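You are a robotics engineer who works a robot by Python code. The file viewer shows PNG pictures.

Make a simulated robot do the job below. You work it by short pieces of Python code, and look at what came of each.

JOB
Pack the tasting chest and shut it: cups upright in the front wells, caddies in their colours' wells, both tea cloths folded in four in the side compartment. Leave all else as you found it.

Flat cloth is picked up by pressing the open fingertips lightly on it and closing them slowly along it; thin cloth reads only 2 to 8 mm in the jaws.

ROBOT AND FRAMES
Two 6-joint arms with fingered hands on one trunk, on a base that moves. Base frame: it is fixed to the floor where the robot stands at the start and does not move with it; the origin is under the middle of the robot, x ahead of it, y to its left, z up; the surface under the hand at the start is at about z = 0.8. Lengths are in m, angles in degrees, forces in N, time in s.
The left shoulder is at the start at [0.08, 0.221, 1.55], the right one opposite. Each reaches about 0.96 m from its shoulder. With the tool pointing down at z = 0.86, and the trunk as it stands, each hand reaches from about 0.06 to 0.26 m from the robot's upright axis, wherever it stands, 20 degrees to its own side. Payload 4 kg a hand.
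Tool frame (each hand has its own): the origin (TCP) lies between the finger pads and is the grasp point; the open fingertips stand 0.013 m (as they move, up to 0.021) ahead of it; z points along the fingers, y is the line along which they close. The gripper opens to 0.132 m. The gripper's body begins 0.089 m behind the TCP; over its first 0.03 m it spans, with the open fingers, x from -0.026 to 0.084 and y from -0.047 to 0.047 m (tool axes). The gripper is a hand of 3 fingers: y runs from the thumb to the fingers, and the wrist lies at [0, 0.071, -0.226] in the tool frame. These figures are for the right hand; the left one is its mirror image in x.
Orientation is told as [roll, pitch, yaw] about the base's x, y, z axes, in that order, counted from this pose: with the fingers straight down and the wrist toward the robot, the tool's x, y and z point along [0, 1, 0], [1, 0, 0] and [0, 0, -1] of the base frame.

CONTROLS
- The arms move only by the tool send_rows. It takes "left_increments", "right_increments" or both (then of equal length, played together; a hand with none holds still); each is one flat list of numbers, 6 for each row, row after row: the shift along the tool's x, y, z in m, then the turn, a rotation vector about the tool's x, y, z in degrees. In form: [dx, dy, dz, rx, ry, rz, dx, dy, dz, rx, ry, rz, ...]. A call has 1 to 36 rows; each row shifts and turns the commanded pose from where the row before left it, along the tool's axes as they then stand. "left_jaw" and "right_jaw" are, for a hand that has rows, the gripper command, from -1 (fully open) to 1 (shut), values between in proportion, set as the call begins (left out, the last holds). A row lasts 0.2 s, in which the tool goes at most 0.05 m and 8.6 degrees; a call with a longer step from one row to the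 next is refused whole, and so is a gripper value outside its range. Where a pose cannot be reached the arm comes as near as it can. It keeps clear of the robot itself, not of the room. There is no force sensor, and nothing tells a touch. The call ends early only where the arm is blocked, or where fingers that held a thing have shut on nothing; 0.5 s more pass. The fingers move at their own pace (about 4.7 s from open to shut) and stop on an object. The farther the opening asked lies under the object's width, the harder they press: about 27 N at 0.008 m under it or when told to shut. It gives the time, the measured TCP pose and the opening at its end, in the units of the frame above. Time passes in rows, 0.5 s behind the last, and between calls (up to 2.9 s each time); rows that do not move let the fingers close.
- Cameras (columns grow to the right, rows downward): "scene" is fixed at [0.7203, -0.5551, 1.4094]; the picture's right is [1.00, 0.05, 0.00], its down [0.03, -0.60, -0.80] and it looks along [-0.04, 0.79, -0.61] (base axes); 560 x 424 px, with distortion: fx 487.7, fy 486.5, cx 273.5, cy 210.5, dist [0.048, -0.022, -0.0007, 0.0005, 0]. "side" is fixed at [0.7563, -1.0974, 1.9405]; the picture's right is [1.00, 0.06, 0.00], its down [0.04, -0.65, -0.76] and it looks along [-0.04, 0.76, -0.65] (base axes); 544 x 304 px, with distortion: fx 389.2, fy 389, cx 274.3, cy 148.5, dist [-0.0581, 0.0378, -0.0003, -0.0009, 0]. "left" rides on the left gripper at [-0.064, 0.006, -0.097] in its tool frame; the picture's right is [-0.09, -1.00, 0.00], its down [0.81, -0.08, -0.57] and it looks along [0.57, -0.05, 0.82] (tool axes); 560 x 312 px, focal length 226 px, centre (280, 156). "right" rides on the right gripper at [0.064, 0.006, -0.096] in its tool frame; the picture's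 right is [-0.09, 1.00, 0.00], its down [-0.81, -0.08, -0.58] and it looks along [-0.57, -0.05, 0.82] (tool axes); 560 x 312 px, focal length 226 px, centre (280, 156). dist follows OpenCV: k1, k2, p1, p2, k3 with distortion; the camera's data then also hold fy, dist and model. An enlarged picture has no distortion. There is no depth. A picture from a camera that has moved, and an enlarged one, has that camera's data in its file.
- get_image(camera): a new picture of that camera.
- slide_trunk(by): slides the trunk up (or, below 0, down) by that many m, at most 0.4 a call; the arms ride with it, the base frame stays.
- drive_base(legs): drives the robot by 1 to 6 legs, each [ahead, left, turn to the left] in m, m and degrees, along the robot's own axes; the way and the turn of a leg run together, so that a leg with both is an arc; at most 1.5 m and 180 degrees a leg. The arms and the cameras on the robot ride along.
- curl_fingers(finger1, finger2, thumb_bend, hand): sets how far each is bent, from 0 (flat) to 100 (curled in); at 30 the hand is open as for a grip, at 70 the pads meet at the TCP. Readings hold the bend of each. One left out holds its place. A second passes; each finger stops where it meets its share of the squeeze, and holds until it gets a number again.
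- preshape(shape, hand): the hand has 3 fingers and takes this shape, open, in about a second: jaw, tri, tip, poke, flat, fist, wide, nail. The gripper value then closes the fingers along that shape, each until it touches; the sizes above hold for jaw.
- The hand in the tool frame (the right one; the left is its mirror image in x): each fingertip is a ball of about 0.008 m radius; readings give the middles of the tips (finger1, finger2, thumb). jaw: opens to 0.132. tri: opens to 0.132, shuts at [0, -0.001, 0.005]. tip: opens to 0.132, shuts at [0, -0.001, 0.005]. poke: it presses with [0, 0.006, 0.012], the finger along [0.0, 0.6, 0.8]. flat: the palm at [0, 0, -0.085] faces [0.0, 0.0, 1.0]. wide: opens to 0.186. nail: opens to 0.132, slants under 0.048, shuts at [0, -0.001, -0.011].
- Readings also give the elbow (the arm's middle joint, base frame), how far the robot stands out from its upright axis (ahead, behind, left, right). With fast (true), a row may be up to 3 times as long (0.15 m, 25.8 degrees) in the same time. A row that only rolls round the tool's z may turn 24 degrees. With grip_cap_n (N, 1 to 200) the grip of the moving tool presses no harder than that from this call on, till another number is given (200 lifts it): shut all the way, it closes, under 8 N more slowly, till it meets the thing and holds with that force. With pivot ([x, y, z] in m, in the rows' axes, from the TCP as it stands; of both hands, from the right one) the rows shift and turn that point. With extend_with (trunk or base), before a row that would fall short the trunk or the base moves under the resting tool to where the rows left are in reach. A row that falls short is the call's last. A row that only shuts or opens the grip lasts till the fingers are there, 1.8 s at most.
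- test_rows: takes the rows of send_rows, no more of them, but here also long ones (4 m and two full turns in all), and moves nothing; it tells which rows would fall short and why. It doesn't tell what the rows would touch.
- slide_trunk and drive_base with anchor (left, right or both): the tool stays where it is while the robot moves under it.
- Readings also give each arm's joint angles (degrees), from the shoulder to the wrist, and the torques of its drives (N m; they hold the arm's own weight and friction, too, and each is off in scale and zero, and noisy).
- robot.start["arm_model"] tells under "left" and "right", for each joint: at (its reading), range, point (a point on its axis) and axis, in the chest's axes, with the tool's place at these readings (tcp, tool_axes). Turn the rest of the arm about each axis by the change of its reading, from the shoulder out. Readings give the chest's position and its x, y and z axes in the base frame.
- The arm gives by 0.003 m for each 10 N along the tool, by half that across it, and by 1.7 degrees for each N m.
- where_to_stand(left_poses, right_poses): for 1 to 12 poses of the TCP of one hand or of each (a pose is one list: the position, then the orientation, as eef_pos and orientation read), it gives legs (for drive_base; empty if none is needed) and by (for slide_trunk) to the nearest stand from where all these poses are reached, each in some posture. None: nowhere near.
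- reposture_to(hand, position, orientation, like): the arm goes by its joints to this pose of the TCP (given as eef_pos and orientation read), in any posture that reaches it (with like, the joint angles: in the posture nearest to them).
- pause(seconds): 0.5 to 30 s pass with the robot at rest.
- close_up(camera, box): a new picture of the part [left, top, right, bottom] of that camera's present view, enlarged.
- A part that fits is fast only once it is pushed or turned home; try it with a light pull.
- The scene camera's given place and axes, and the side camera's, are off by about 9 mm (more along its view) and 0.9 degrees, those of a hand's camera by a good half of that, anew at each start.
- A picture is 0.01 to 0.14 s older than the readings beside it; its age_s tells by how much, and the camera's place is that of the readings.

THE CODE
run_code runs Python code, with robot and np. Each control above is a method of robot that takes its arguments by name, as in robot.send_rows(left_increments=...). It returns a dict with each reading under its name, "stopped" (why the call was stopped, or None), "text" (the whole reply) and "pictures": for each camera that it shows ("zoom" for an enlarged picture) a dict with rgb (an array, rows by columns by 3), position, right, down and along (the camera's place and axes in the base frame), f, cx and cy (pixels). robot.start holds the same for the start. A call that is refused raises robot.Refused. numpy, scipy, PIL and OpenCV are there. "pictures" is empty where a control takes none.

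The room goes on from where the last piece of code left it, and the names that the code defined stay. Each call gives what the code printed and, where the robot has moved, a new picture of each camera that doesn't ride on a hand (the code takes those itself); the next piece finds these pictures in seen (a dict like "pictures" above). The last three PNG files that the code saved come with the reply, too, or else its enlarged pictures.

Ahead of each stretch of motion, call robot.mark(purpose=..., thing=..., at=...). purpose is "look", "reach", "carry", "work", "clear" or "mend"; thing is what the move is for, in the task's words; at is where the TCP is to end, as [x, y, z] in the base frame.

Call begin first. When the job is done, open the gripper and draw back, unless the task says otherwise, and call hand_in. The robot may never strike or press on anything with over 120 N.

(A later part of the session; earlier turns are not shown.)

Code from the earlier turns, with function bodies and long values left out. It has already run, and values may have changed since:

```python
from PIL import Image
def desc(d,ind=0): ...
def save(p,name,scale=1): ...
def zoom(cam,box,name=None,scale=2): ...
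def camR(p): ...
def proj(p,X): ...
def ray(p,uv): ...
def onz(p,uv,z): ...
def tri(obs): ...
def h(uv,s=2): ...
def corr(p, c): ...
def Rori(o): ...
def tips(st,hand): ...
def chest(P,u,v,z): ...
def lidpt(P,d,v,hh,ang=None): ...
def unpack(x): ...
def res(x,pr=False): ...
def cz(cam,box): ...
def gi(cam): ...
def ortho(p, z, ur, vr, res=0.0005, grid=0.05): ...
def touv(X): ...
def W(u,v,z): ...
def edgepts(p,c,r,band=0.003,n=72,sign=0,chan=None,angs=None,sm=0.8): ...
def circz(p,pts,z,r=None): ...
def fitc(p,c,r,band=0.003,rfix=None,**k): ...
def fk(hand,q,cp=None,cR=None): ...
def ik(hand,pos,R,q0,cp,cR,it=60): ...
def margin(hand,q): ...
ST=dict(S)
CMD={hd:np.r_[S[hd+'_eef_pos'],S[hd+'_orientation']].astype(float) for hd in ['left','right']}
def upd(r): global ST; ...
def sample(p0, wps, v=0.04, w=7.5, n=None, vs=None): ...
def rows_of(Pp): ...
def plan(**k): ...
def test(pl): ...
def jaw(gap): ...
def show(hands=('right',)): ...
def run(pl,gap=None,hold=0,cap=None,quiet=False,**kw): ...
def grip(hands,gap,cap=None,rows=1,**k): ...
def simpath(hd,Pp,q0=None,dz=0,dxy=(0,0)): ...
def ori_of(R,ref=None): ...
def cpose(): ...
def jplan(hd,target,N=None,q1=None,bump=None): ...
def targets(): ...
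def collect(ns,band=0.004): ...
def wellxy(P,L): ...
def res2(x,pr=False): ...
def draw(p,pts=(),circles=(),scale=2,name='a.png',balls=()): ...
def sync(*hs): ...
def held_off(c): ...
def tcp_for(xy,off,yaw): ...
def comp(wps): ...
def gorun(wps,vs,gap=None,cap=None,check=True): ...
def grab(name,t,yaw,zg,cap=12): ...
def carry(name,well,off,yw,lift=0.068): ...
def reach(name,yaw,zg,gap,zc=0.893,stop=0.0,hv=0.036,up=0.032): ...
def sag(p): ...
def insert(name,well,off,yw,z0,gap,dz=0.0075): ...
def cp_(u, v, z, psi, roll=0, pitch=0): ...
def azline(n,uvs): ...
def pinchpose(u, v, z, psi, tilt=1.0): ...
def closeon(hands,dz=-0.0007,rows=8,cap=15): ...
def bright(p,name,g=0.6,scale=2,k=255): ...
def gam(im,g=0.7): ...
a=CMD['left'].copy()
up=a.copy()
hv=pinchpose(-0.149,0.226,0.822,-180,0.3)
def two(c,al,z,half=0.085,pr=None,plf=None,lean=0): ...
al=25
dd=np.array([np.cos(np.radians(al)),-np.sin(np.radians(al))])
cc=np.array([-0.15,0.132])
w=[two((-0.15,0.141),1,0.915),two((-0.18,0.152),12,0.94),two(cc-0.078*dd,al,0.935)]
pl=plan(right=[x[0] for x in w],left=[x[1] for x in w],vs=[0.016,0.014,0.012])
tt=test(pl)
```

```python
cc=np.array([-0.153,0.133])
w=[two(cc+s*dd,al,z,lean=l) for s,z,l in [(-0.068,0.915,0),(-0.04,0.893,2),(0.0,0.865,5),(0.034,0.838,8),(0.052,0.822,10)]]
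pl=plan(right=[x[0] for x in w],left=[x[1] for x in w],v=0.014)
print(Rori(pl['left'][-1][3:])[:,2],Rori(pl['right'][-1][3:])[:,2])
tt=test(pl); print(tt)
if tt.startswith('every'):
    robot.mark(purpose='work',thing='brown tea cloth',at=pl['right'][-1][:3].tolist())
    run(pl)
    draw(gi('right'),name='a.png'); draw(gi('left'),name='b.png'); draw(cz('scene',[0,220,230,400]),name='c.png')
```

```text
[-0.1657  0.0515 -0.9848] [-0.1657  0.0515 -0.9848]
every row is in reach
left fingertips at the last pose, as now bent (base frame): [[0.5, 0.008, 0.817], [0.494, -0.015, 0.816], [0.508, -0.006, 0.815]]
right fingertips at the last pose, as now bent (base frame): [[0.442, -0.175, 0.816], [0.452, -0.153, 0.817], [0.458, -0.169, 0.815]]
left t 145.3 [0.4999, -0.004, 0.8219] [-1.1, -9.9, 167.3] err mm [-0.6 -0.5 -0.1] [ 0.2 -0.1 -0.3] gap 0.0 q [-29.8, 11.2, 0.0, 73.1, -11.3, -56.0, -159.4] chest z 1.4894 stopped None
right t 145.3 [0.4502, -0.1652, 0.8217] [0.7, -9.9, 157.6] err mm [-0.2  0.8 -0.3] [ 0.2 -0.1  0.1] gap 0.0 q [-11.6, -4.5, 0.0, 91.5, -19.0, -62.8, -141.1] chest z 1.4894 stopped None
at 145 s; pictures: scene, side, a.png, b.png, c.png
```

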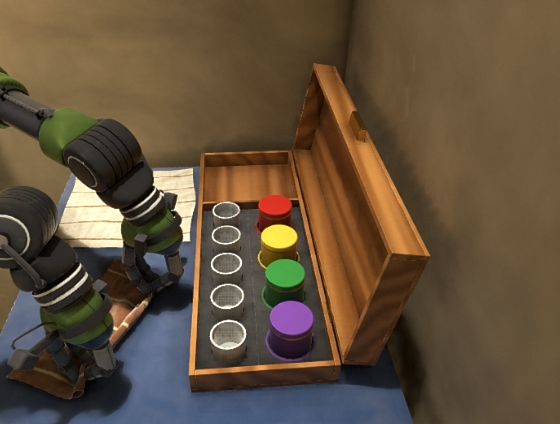

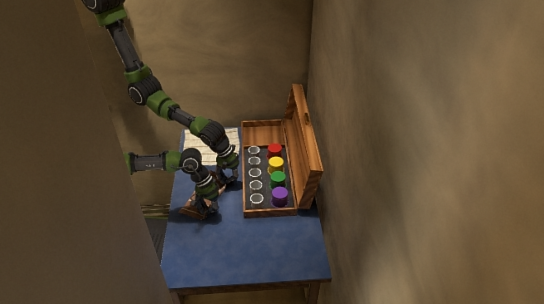

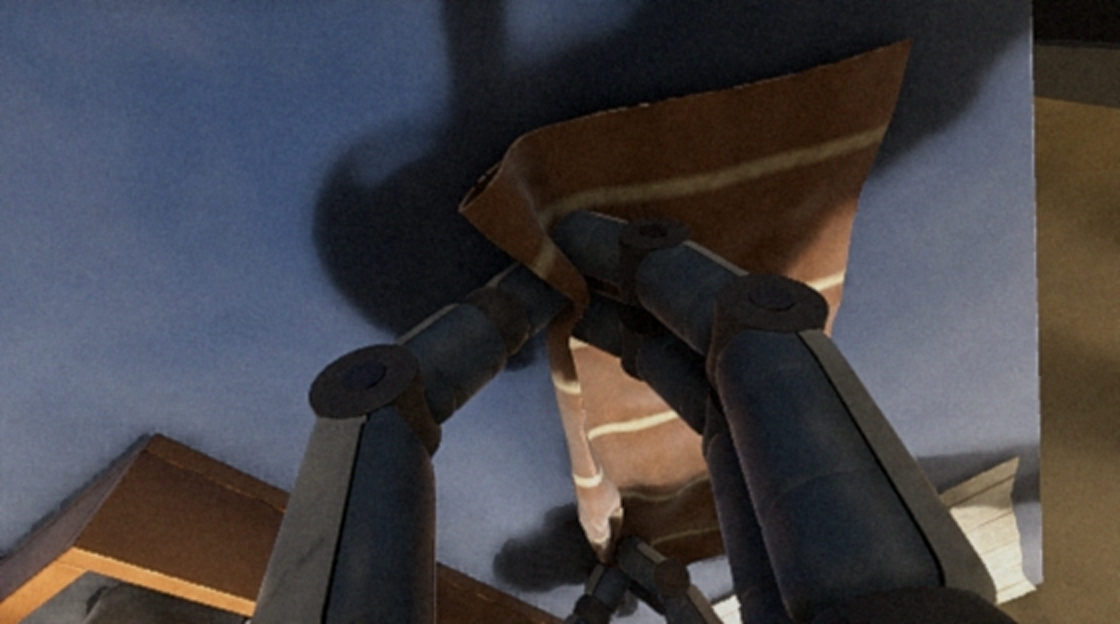

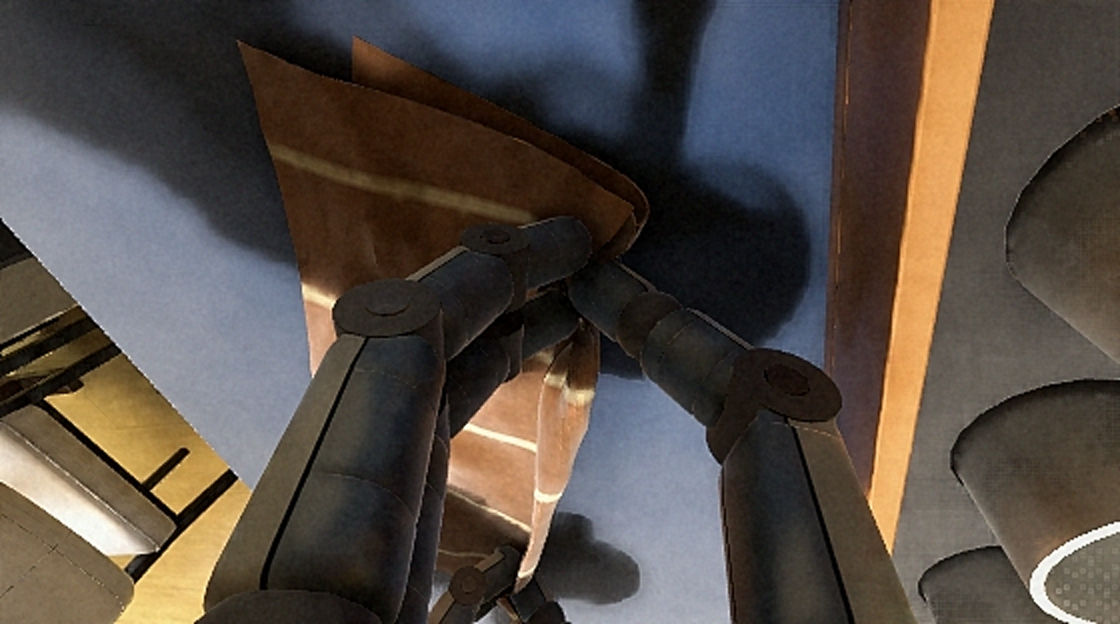

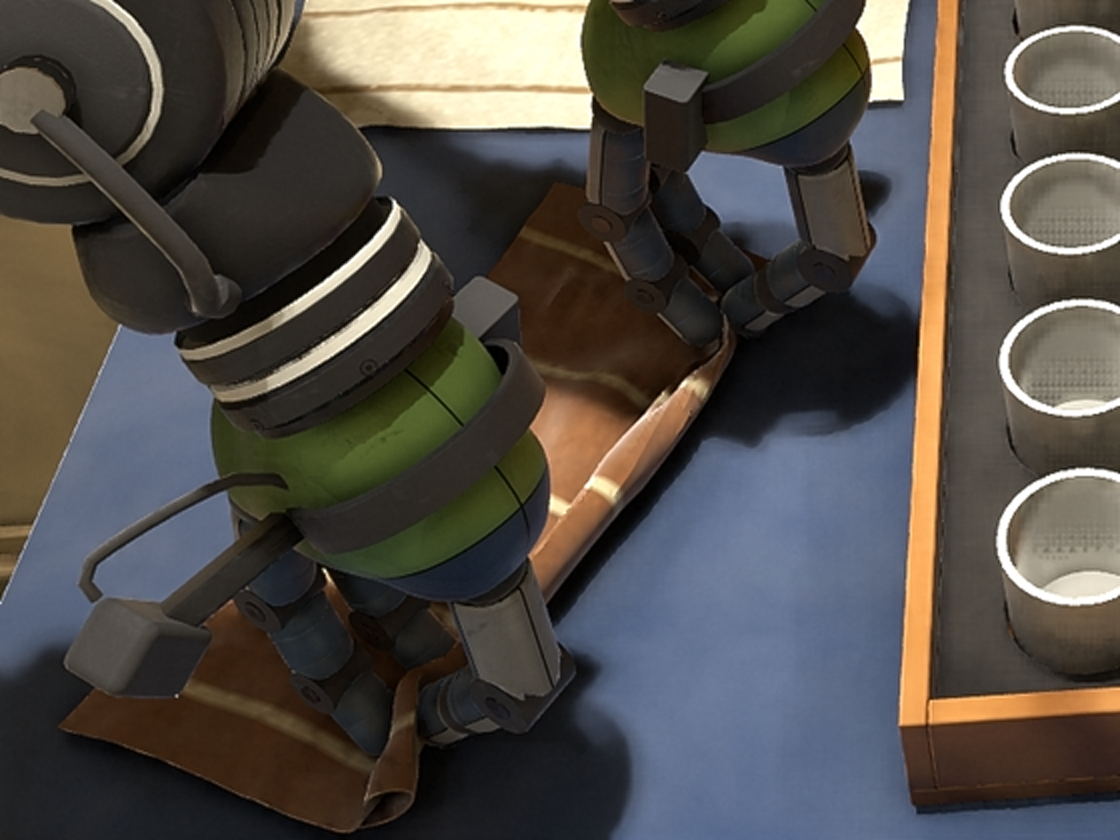

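```python
robot.mark(purpose='clear',thing='brown tea cloth',at=cp_(-0.13,-0.03,0.93,150)[:3].tolist())
grip(['left','right'],0.034)
draw(gi('left'),name='a.png'); draw(cz('scene',[0,220,230,400]),name='b.png')
```

```text
left t 146.5 [0.5, -0.0039, 0.8218] [-1.1, -9.9, 167.3] err mm [-0.5 -0.4 -0.2] [ 0.2 -0.1 -0.3] gap 0.0357 q [-29.8, 11.1, 0.0, 73.2, -11.3, -56.0, -159.3] chest z 1.4894 stopped None
right t 146.5 [0.4501, -0.1653, 0.8213] [0.7, -9.9, 157.6] err mm [-0.3  0.7 -0.7] [ 0.2 -0.1  0.1] gap 0.0338 q [-11.7, -4.5, 0.0, 91.5, -19.0, -62.8, -141.1] chest z 1.4894 stopped None
at 147 s; pictures: scene, side, a.png, b.png
```

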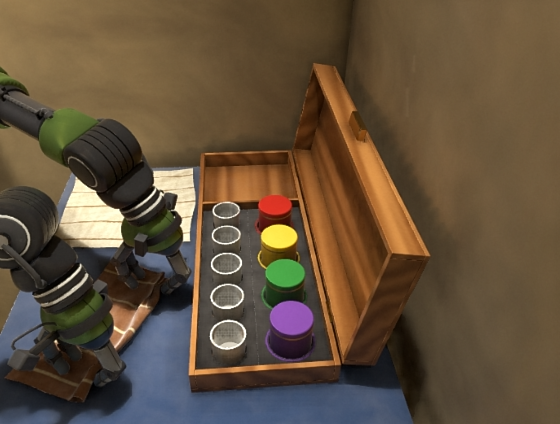

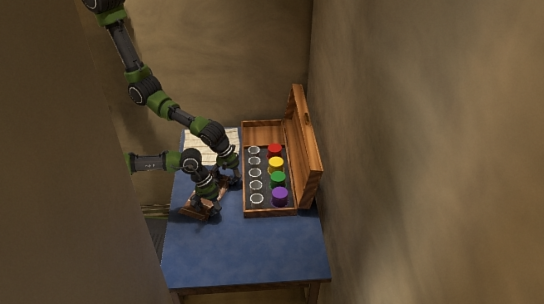

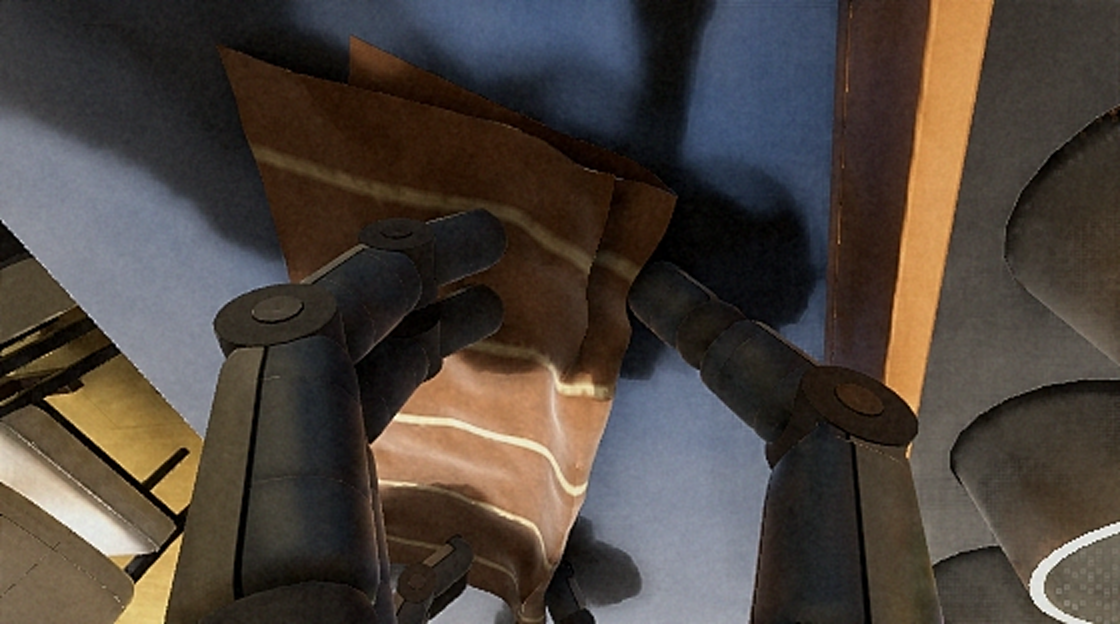

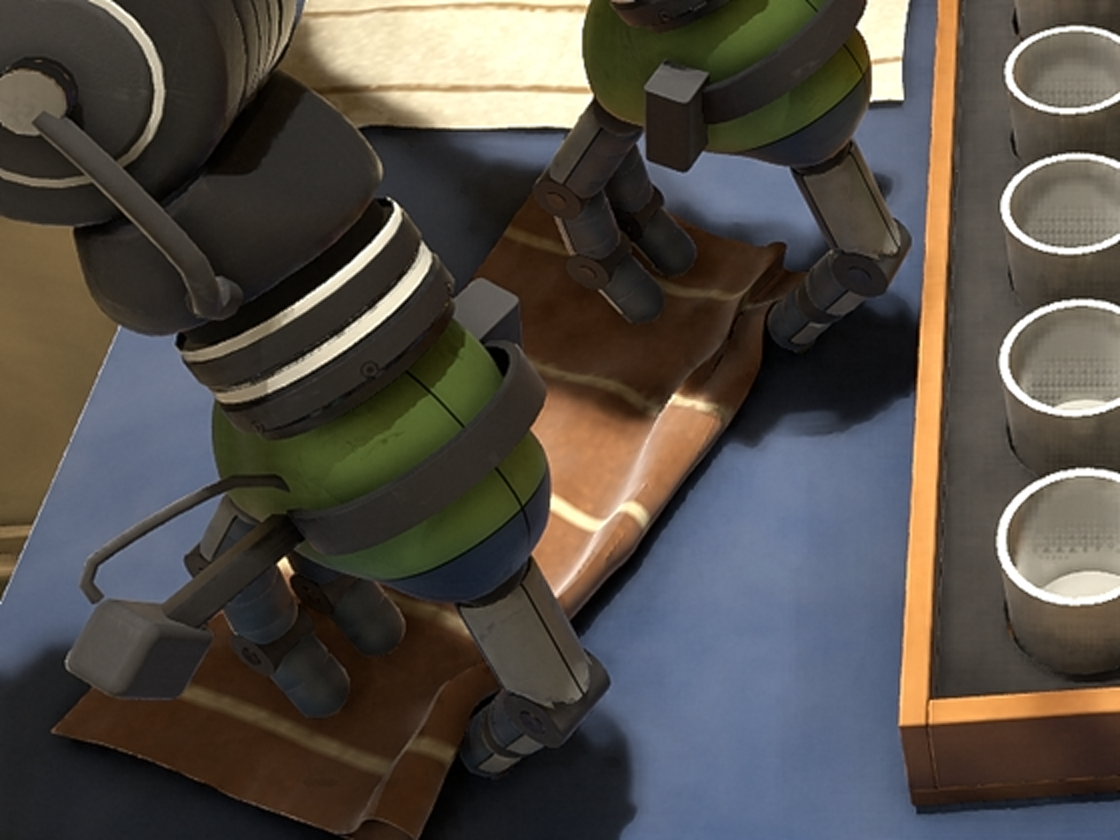

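```python
r0,l0=two(cc+0.056*dd,al,0.85,lean=8)
pl=plan(right=[r0,cp_(-0.125,-0.04,0.91,152),cp_(-0.125,-0.12,0.93,152)],left=[l0,cp_(-0.105,0.17,0.89,-170),cp_(-0.145,0.133,0.885,-117)],vs=[0.015,0.035,0.035])
for hd in pl: sm=simpath(hd,pl[hd]); print(hd,sm[:,-2].round(0),sm[:,-1].max())
tt=test(pl); print(tt)
if tt.startswith('every'):
    robot.mark(purpose='reach',thing='brown tea cloth',at=pl['left'][-1][:3].tolist())
    run(pl,gap={'left':0.06,'right':0.05})
    pL=gi('left'); pS=cz('scene',[0,220,230,424]); draw(pL,name='a.png'); draw(pS,name='b.png')
    Image.fromarray(np.hstack([gam(ortho(p,0.805,(-0.31,0.02),(-0.04,0.31),0.0005)) for p in (pL,pS)])).save('c.png')
```

```text
left [12. 12. 12. 13. 19. 29. 40. 43. 38. 34. 29. 25. 21. 16. 13.  9.  7.] 0.11965662370476576
right [31. 31. 31. 30. 30. 30. 29. 26. 24. 21. 17. 15. 12.  9.  6.  3.  1.] 0.16444160521900114
every row is in reach
left fingertips at the last pose, as now bent (base frame): [[0.414, -0.088, 0.88], [0.436, -0.096, 0.88], [0.442, -0.044, 0.881]]
right fingertips at the last pose, as now bent (base frame): [[0.46, -0.319, 0.924], [0.469, -0.296, 0.924], [0.513, -0.325, 0.925]]
left t 150.4 [0.4338, -0.0693, 0.8852] [0.1, 0.2, -109.3] err mm [ 0.1 -0.9  0.2] [ 0.2 -0.2 -0.2] gap 0.0598 q [-47.4, 16.3, 0.0, 75.3, -37.0, -108.8, -68.7] chest z 1.4894 stopped None
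right t 150.4 [0.4878, -0.3168, 0.9292] [-0.3, -0.2, 159.9] err mm [-0.3 -0.6 -0.8] [0.4 0.1 0. ] gap 0.0493 q [12.0, -4.9, 0.0, 108.5, -5.5, -64.1, -171.1] chest z 1.4894 stopped None
at 150 s; pictures: scene, side, a.png, b.png, c.png
```

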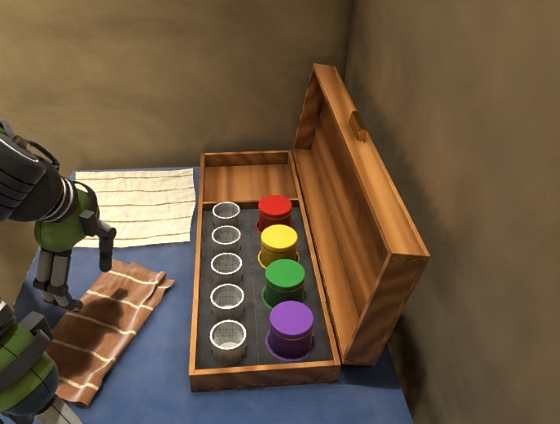

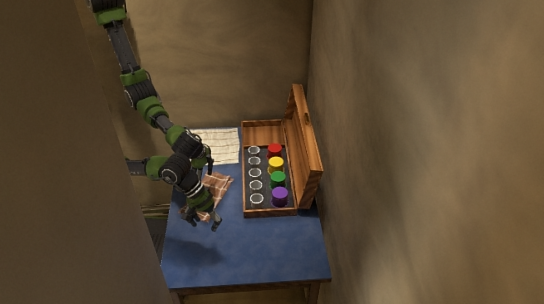

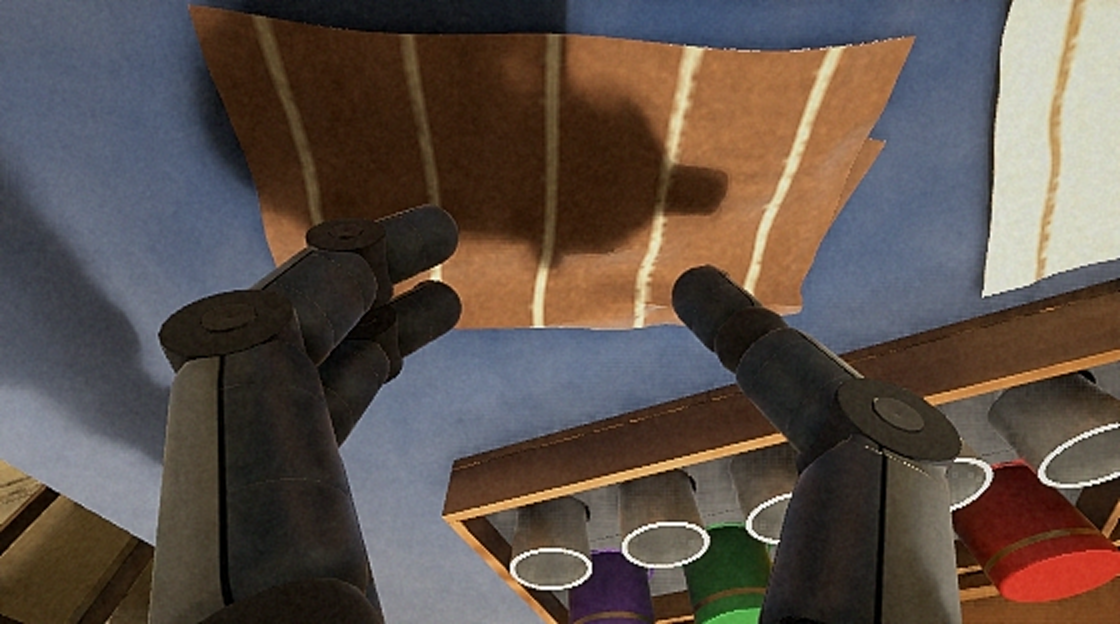

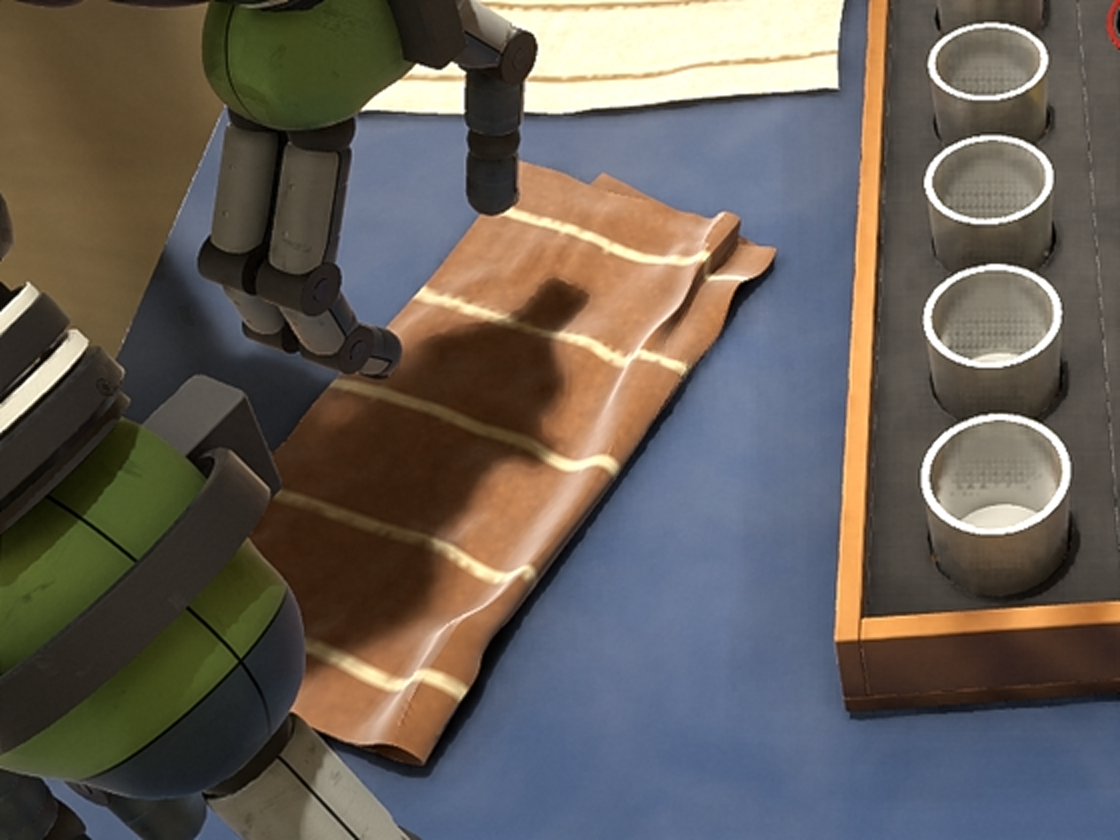

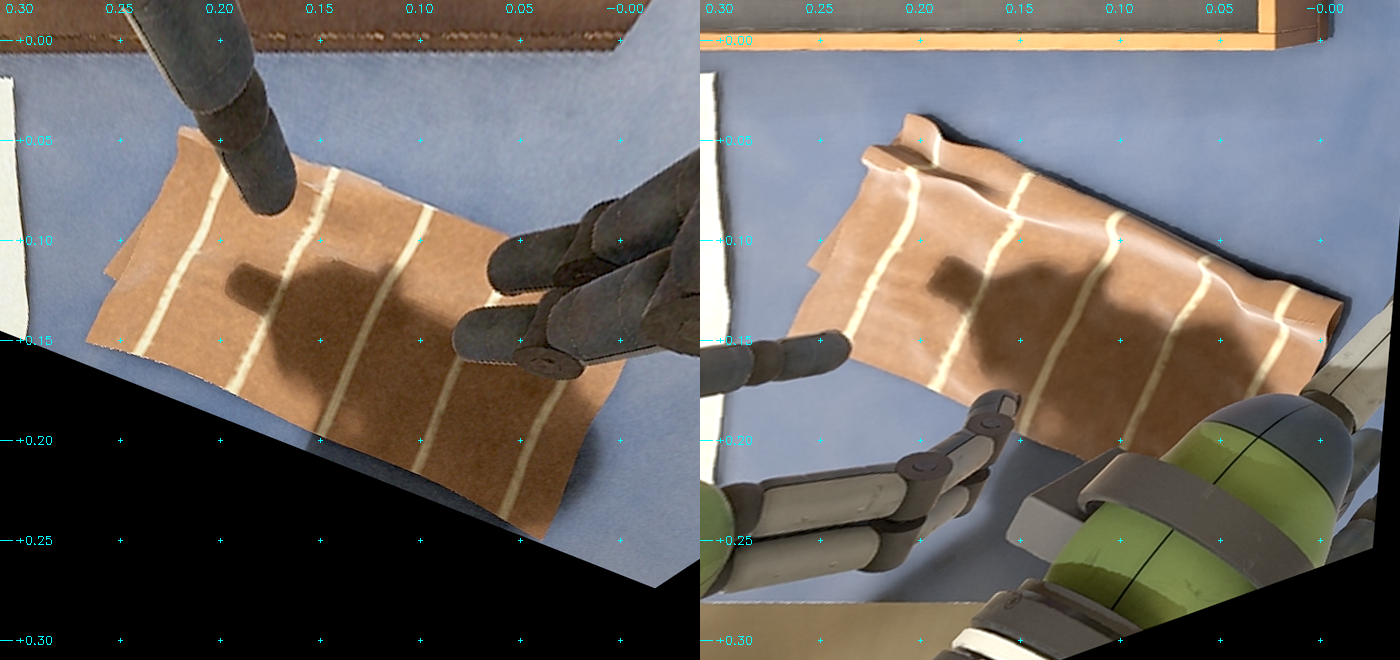

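```python
pR=gi('right'); pR2=cz('right',[290,130,480,290]); bright(pR2,'a.png',0.7,k=280)
pS2=cz('scene',[100,250,185,315]); bright(pS2,'b.png',0.9)
pL2=cz('left',[300,0,480,180]); bright(pL2,'c.png',0.8)
```

```text
at 150 s; pictures: a.png, b.png, c.png
```

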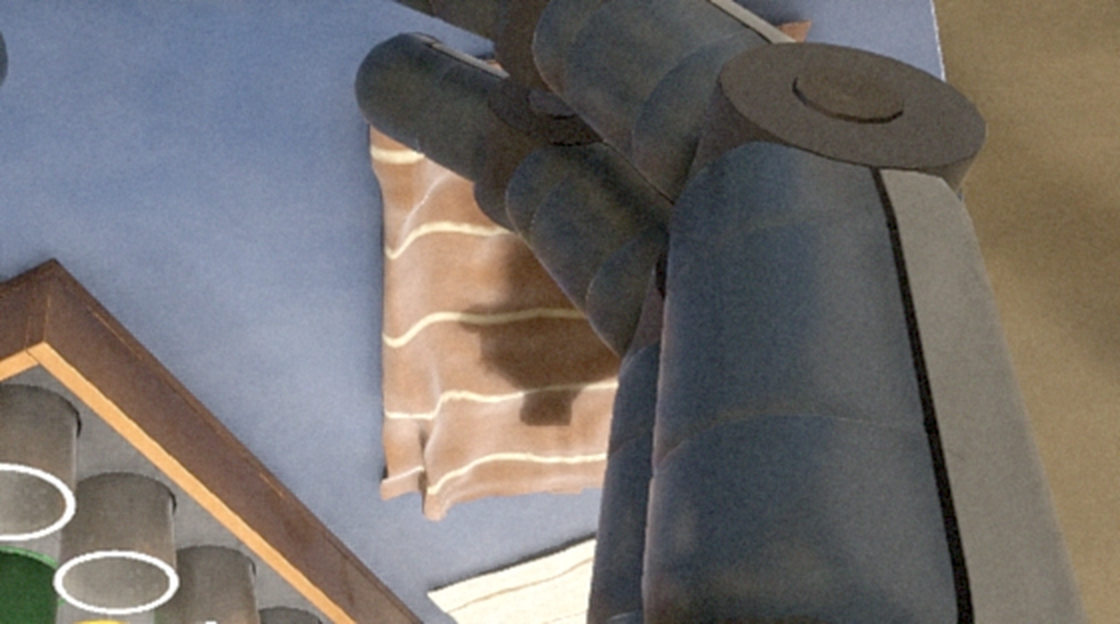

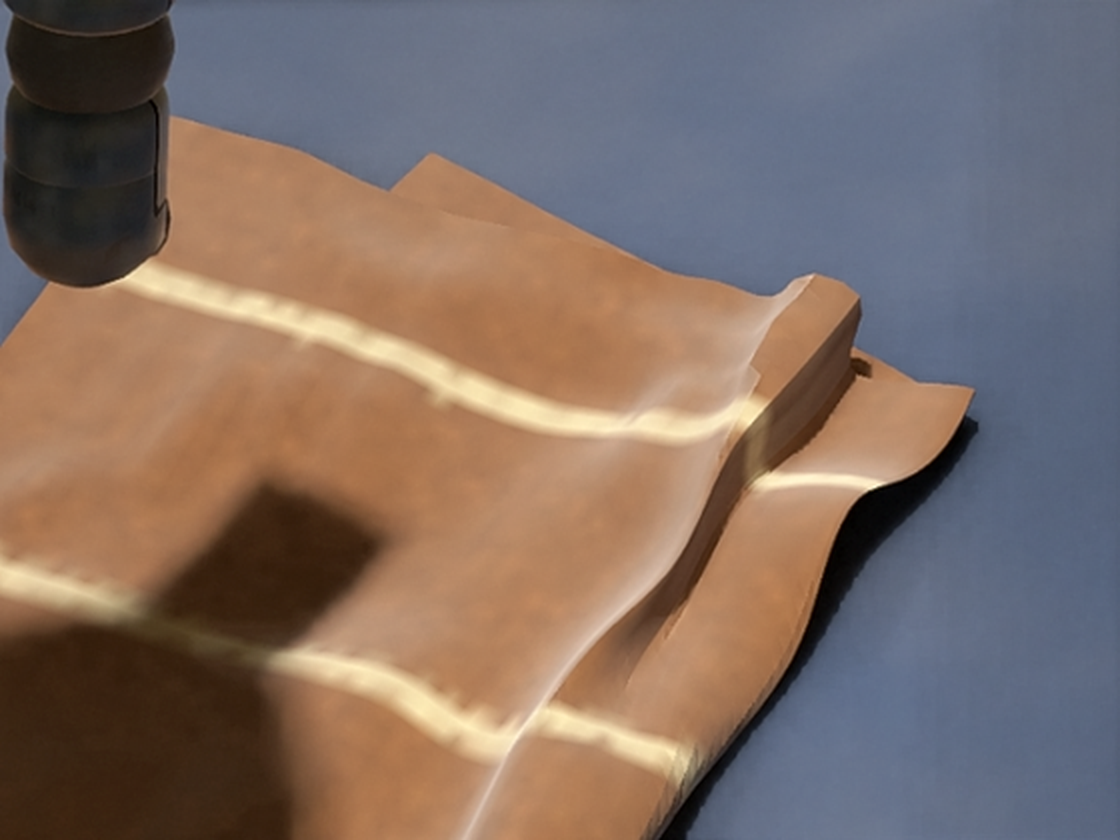

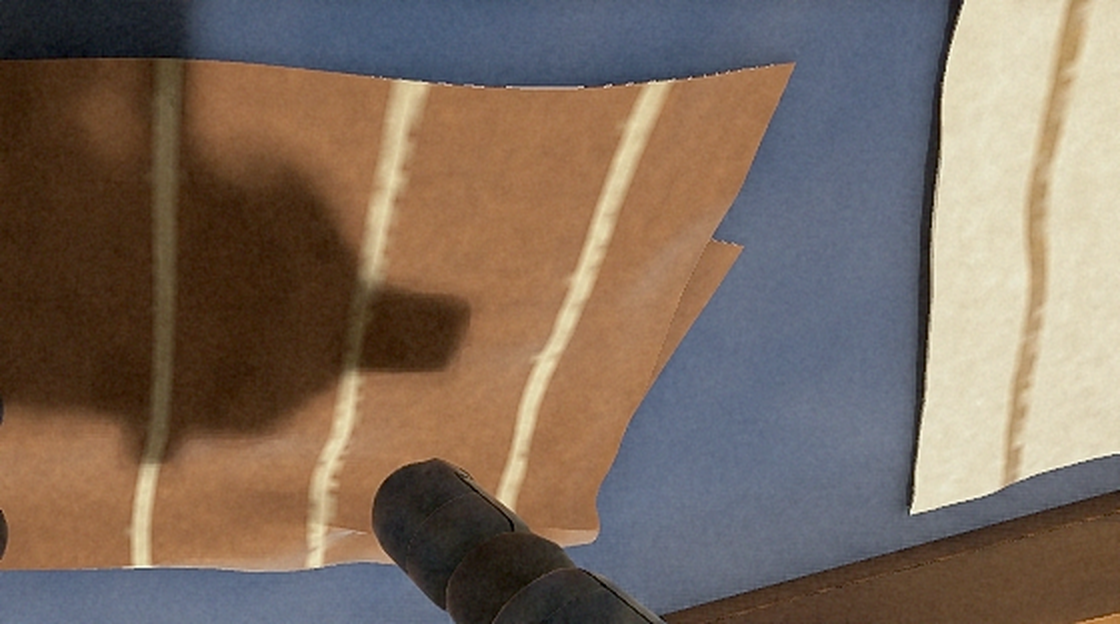

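```python
ee=np.array([np.sin(np.radians(al)),np.cos(np.radians(al))])
m0=np.array([-0.085,0.096])-0.068*dd-0.006*ee; print(m0)
sync('left')
robot.mark(purpose='reach',thing='brown tea cloth',at=cp_(*m0,0.8125,-115)[:3].tolist())
run(plan(left=[pinchpose(*m0,0.832,-115,0.5),pinchpose(*m0,0.8127,-115,0.5)],vs=[0.02,0.008]))
print(tips(ST,'left'))
pS=cz('scene',[0,220,230,424]); oa=gam(ortho(pS,0.805,(-0.31,0.02),(-0.04,0.31),0.0005)); pL=gi('left'); draw(pL,name='a.png')
robot.mark(purpose='mend',thing='brown tea cloth',at=cp_(*(m0+0.025*dd),0.8125,-115)[:3].tolist())
run(plan(left=[pinchpose(*(m0+0.012*dd),0.8127,-117,0.5)],v=0.004))
pS=cz('scene',[0,220,230,424]); ob=gam(ortho(pS,0.805,(-0.31,0.02),(-0.04,0.31),0.0005)); pL=gi('left'); draw(pL,name='b.png')
Image.fromarray(np.hstack([oa,ob])).save('c.png')
```

```text
[-0.1492  0.1193]
left t 152.0 [0.4308, -0.0824, 0.8145] [-0.2, -0.5, -107.3] err mm [-0.6  0.1  1.8] [ 0.1  0.2 -0.2] gap 0.0598 q [-48.1, 20.8, 0.0, 56.7, -33.5, -98.8, -58.1] chest z 1.4895 stopped None
[[ 0.4085 -0.114   0.8105]
 [ 0.4311 -0.1214  0.8098]
 [ 0.4424 -0.0455  0.8101]]
left t 153.3 [0.4413, -0.0857, 0.8149] [-0.1, -0.4, -109.1] err mm [-1.6  0.3  2.2] [0.1 0.1 0. ] gap 0.0601 q [-47.7, 22.4, 0.0, 54.3, -34.2, -96.9, -59.4] chest z 1.4894 stopped None
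at 153 s; pictures: scene, side, a.png, b.png, c.png
```

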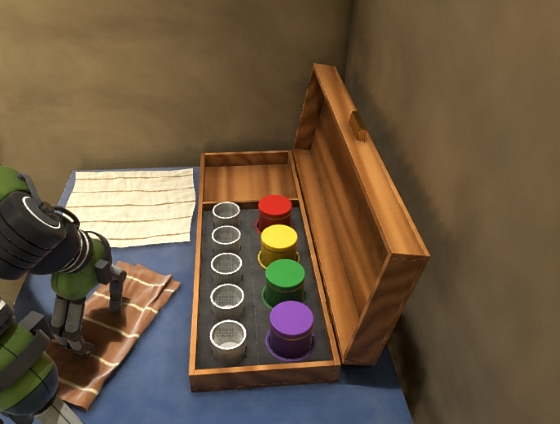

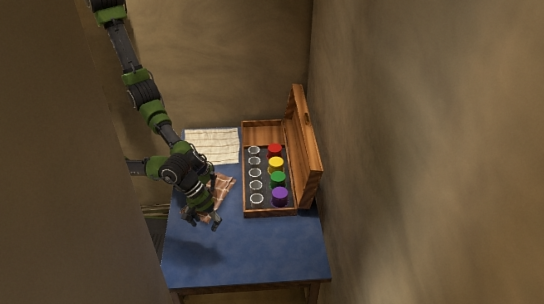

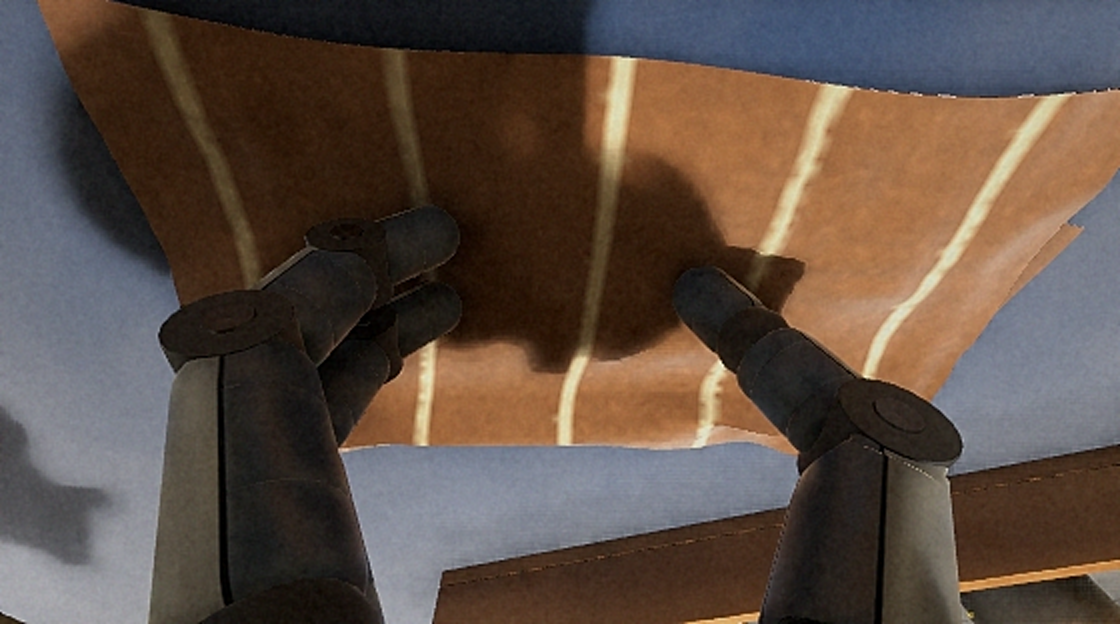

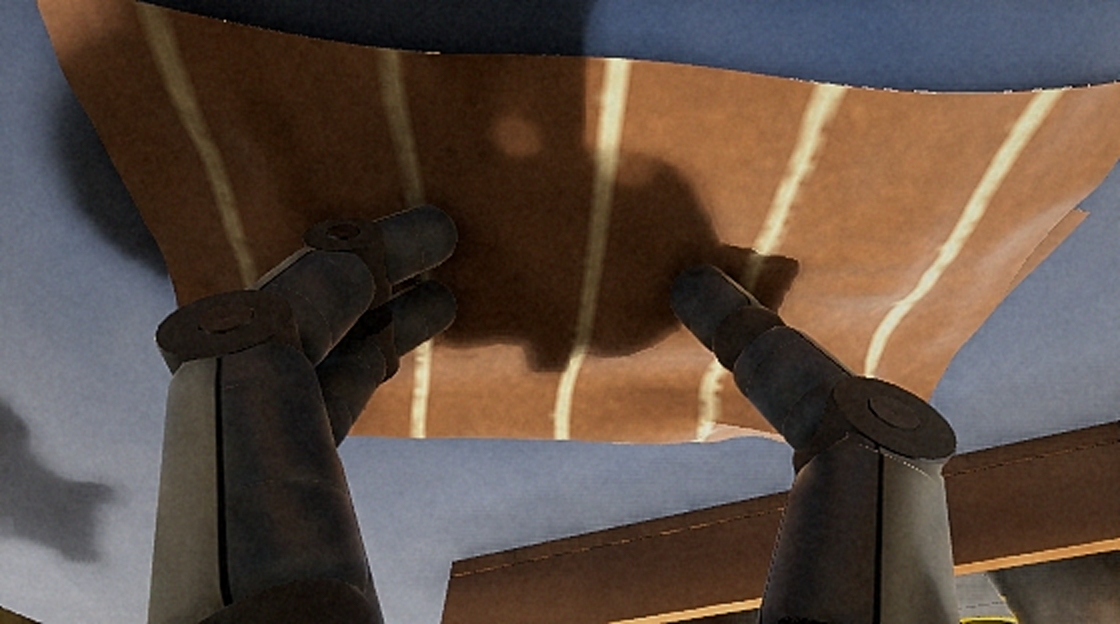

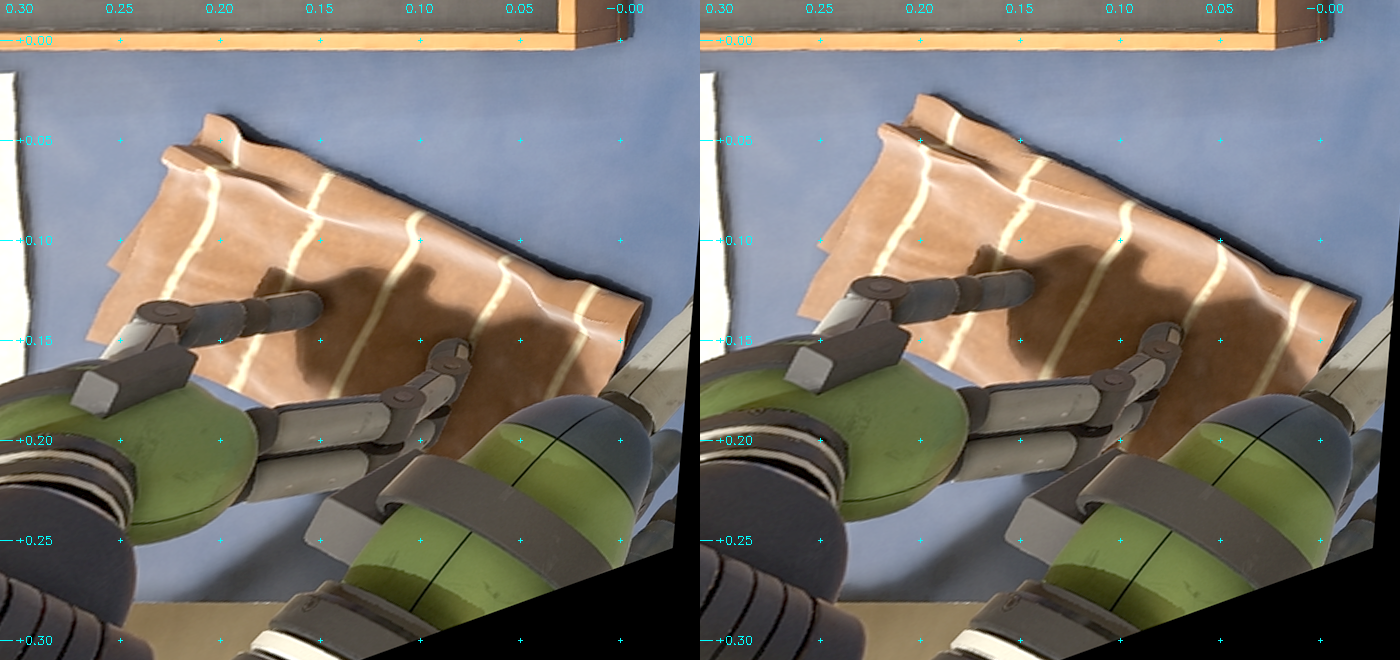

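```python
m1=m0-0.016*dd
run(plan(left=[pinchpose(*m1,0.8127,-117,0.5)],v=0.008))
pS=cz('scene',[0,220,230,424]); pL=gi('left'); pD=cz('side',[170,160,250,225])
Image.fromarray(np.hstack([gam(ortho(p,0.804,(-0.28,-0.02),(0.08,0.31),0.0004,0.02)) for p in (pL,pS)])).save('c.png')
draw(pD,name='b.png')
```

```text
left t 154.7 [0.4179, -0.0794, 0.8148] [0.1, -0.6, -109.1] err mm [ 1.8 -1.6  2.1] [-0.1 -0.1  0. ] gap 0.0605 q [-49.3, 17.9, 0.0, 61.1, -33.9, -99.4, -59.3] chest z 1.4894 stopped None
at 155 s; pictures: scene, side, c.png, b.png
```

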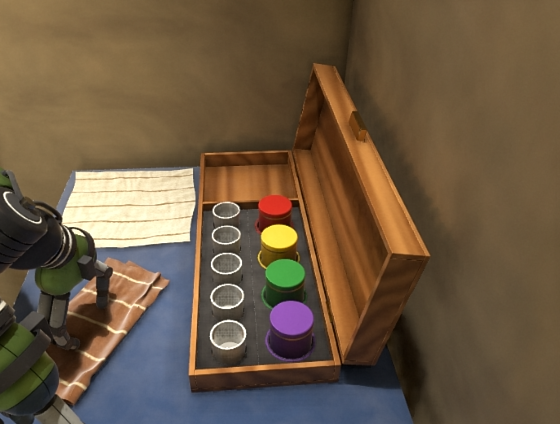

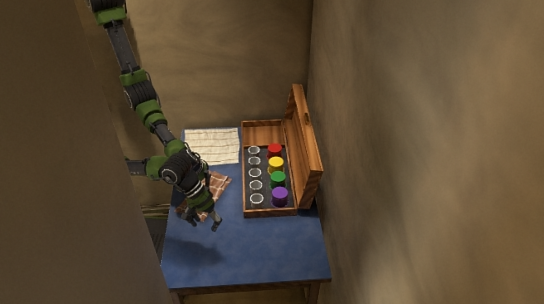

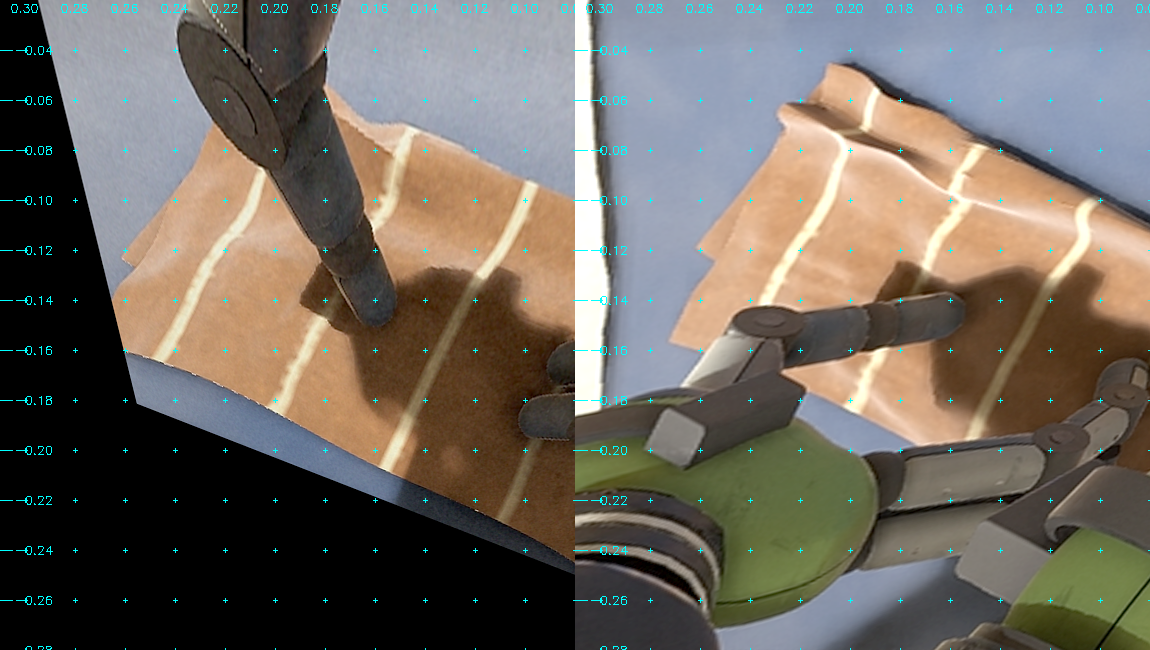

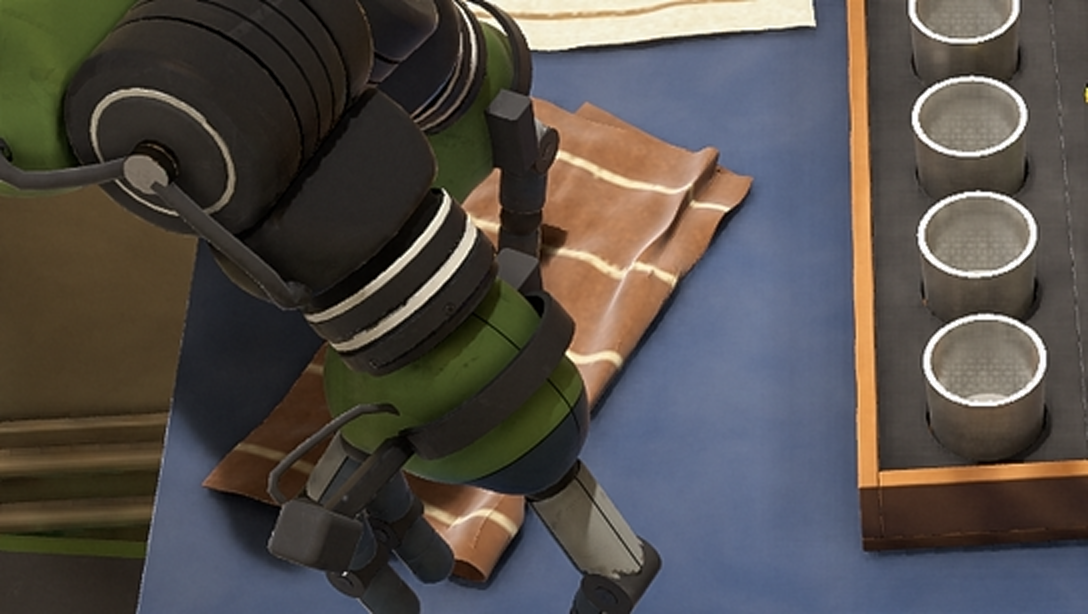

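```python
q0=np.array([-0.1735,0.2228])
robot.mark(purpose='mend',thing='brown tea cloth',at=cp_(*(q0+0.028*dd),0.8125,-123)[:3].tolist())
run(plan(left=[pinchpose(*m1,0.829,-117,0.5),pinchpose(*((m1+q0)/2),0.838,-120,0.5),pinchpose(*q0,0.827,-122.5,0.5),pinchpose(*q0,0.8122,-122.5,0.5)],vs=[0.012,0.03,0.03,0.007]),gap=0.049)
print(touv(tips(ST,'left')))
draw(gi('left'),name='a.png')
run(plan(left=[pinchpose(*(q0+0.029*dd),0.8122,-124,0.5)],v=0.005))
pS=cz('scene',[40,230,200,350]); pL=gi('left'); draw(pL,name='b.png'); draw(pS,name='c.png')
```

```text
left t 156.8 [0.3932, 0.0174, 0.8147] [0.3, -0.5, -114.6] err mm [0.  0.7 2.5] [-0.1 -0.3  0. ] gap 0.0487 q [-43.1, 2.0, 0.0, 81.7, -37.5, -96.4, -71.4] chest z 1.4895 stopped None
[[-0.2004  0.2027]
 [-0.1803  0.1903]
 [-0.1552  0.2508]]
left t 158.6 [0.4193, 0.0088, 0.8146] [-0.2, -0.2, -116.0] err mm [-1.6  0.6  2.4] [0.4 0.  0.1] gap 0.0493 q [-41.7, 6.2, 0.0, 76.7, -38.1, -94.5, -73.5] chest z 1.4894 stopped None
at 159 s; pictures: scene, side, a.png, b.png, c.png
```

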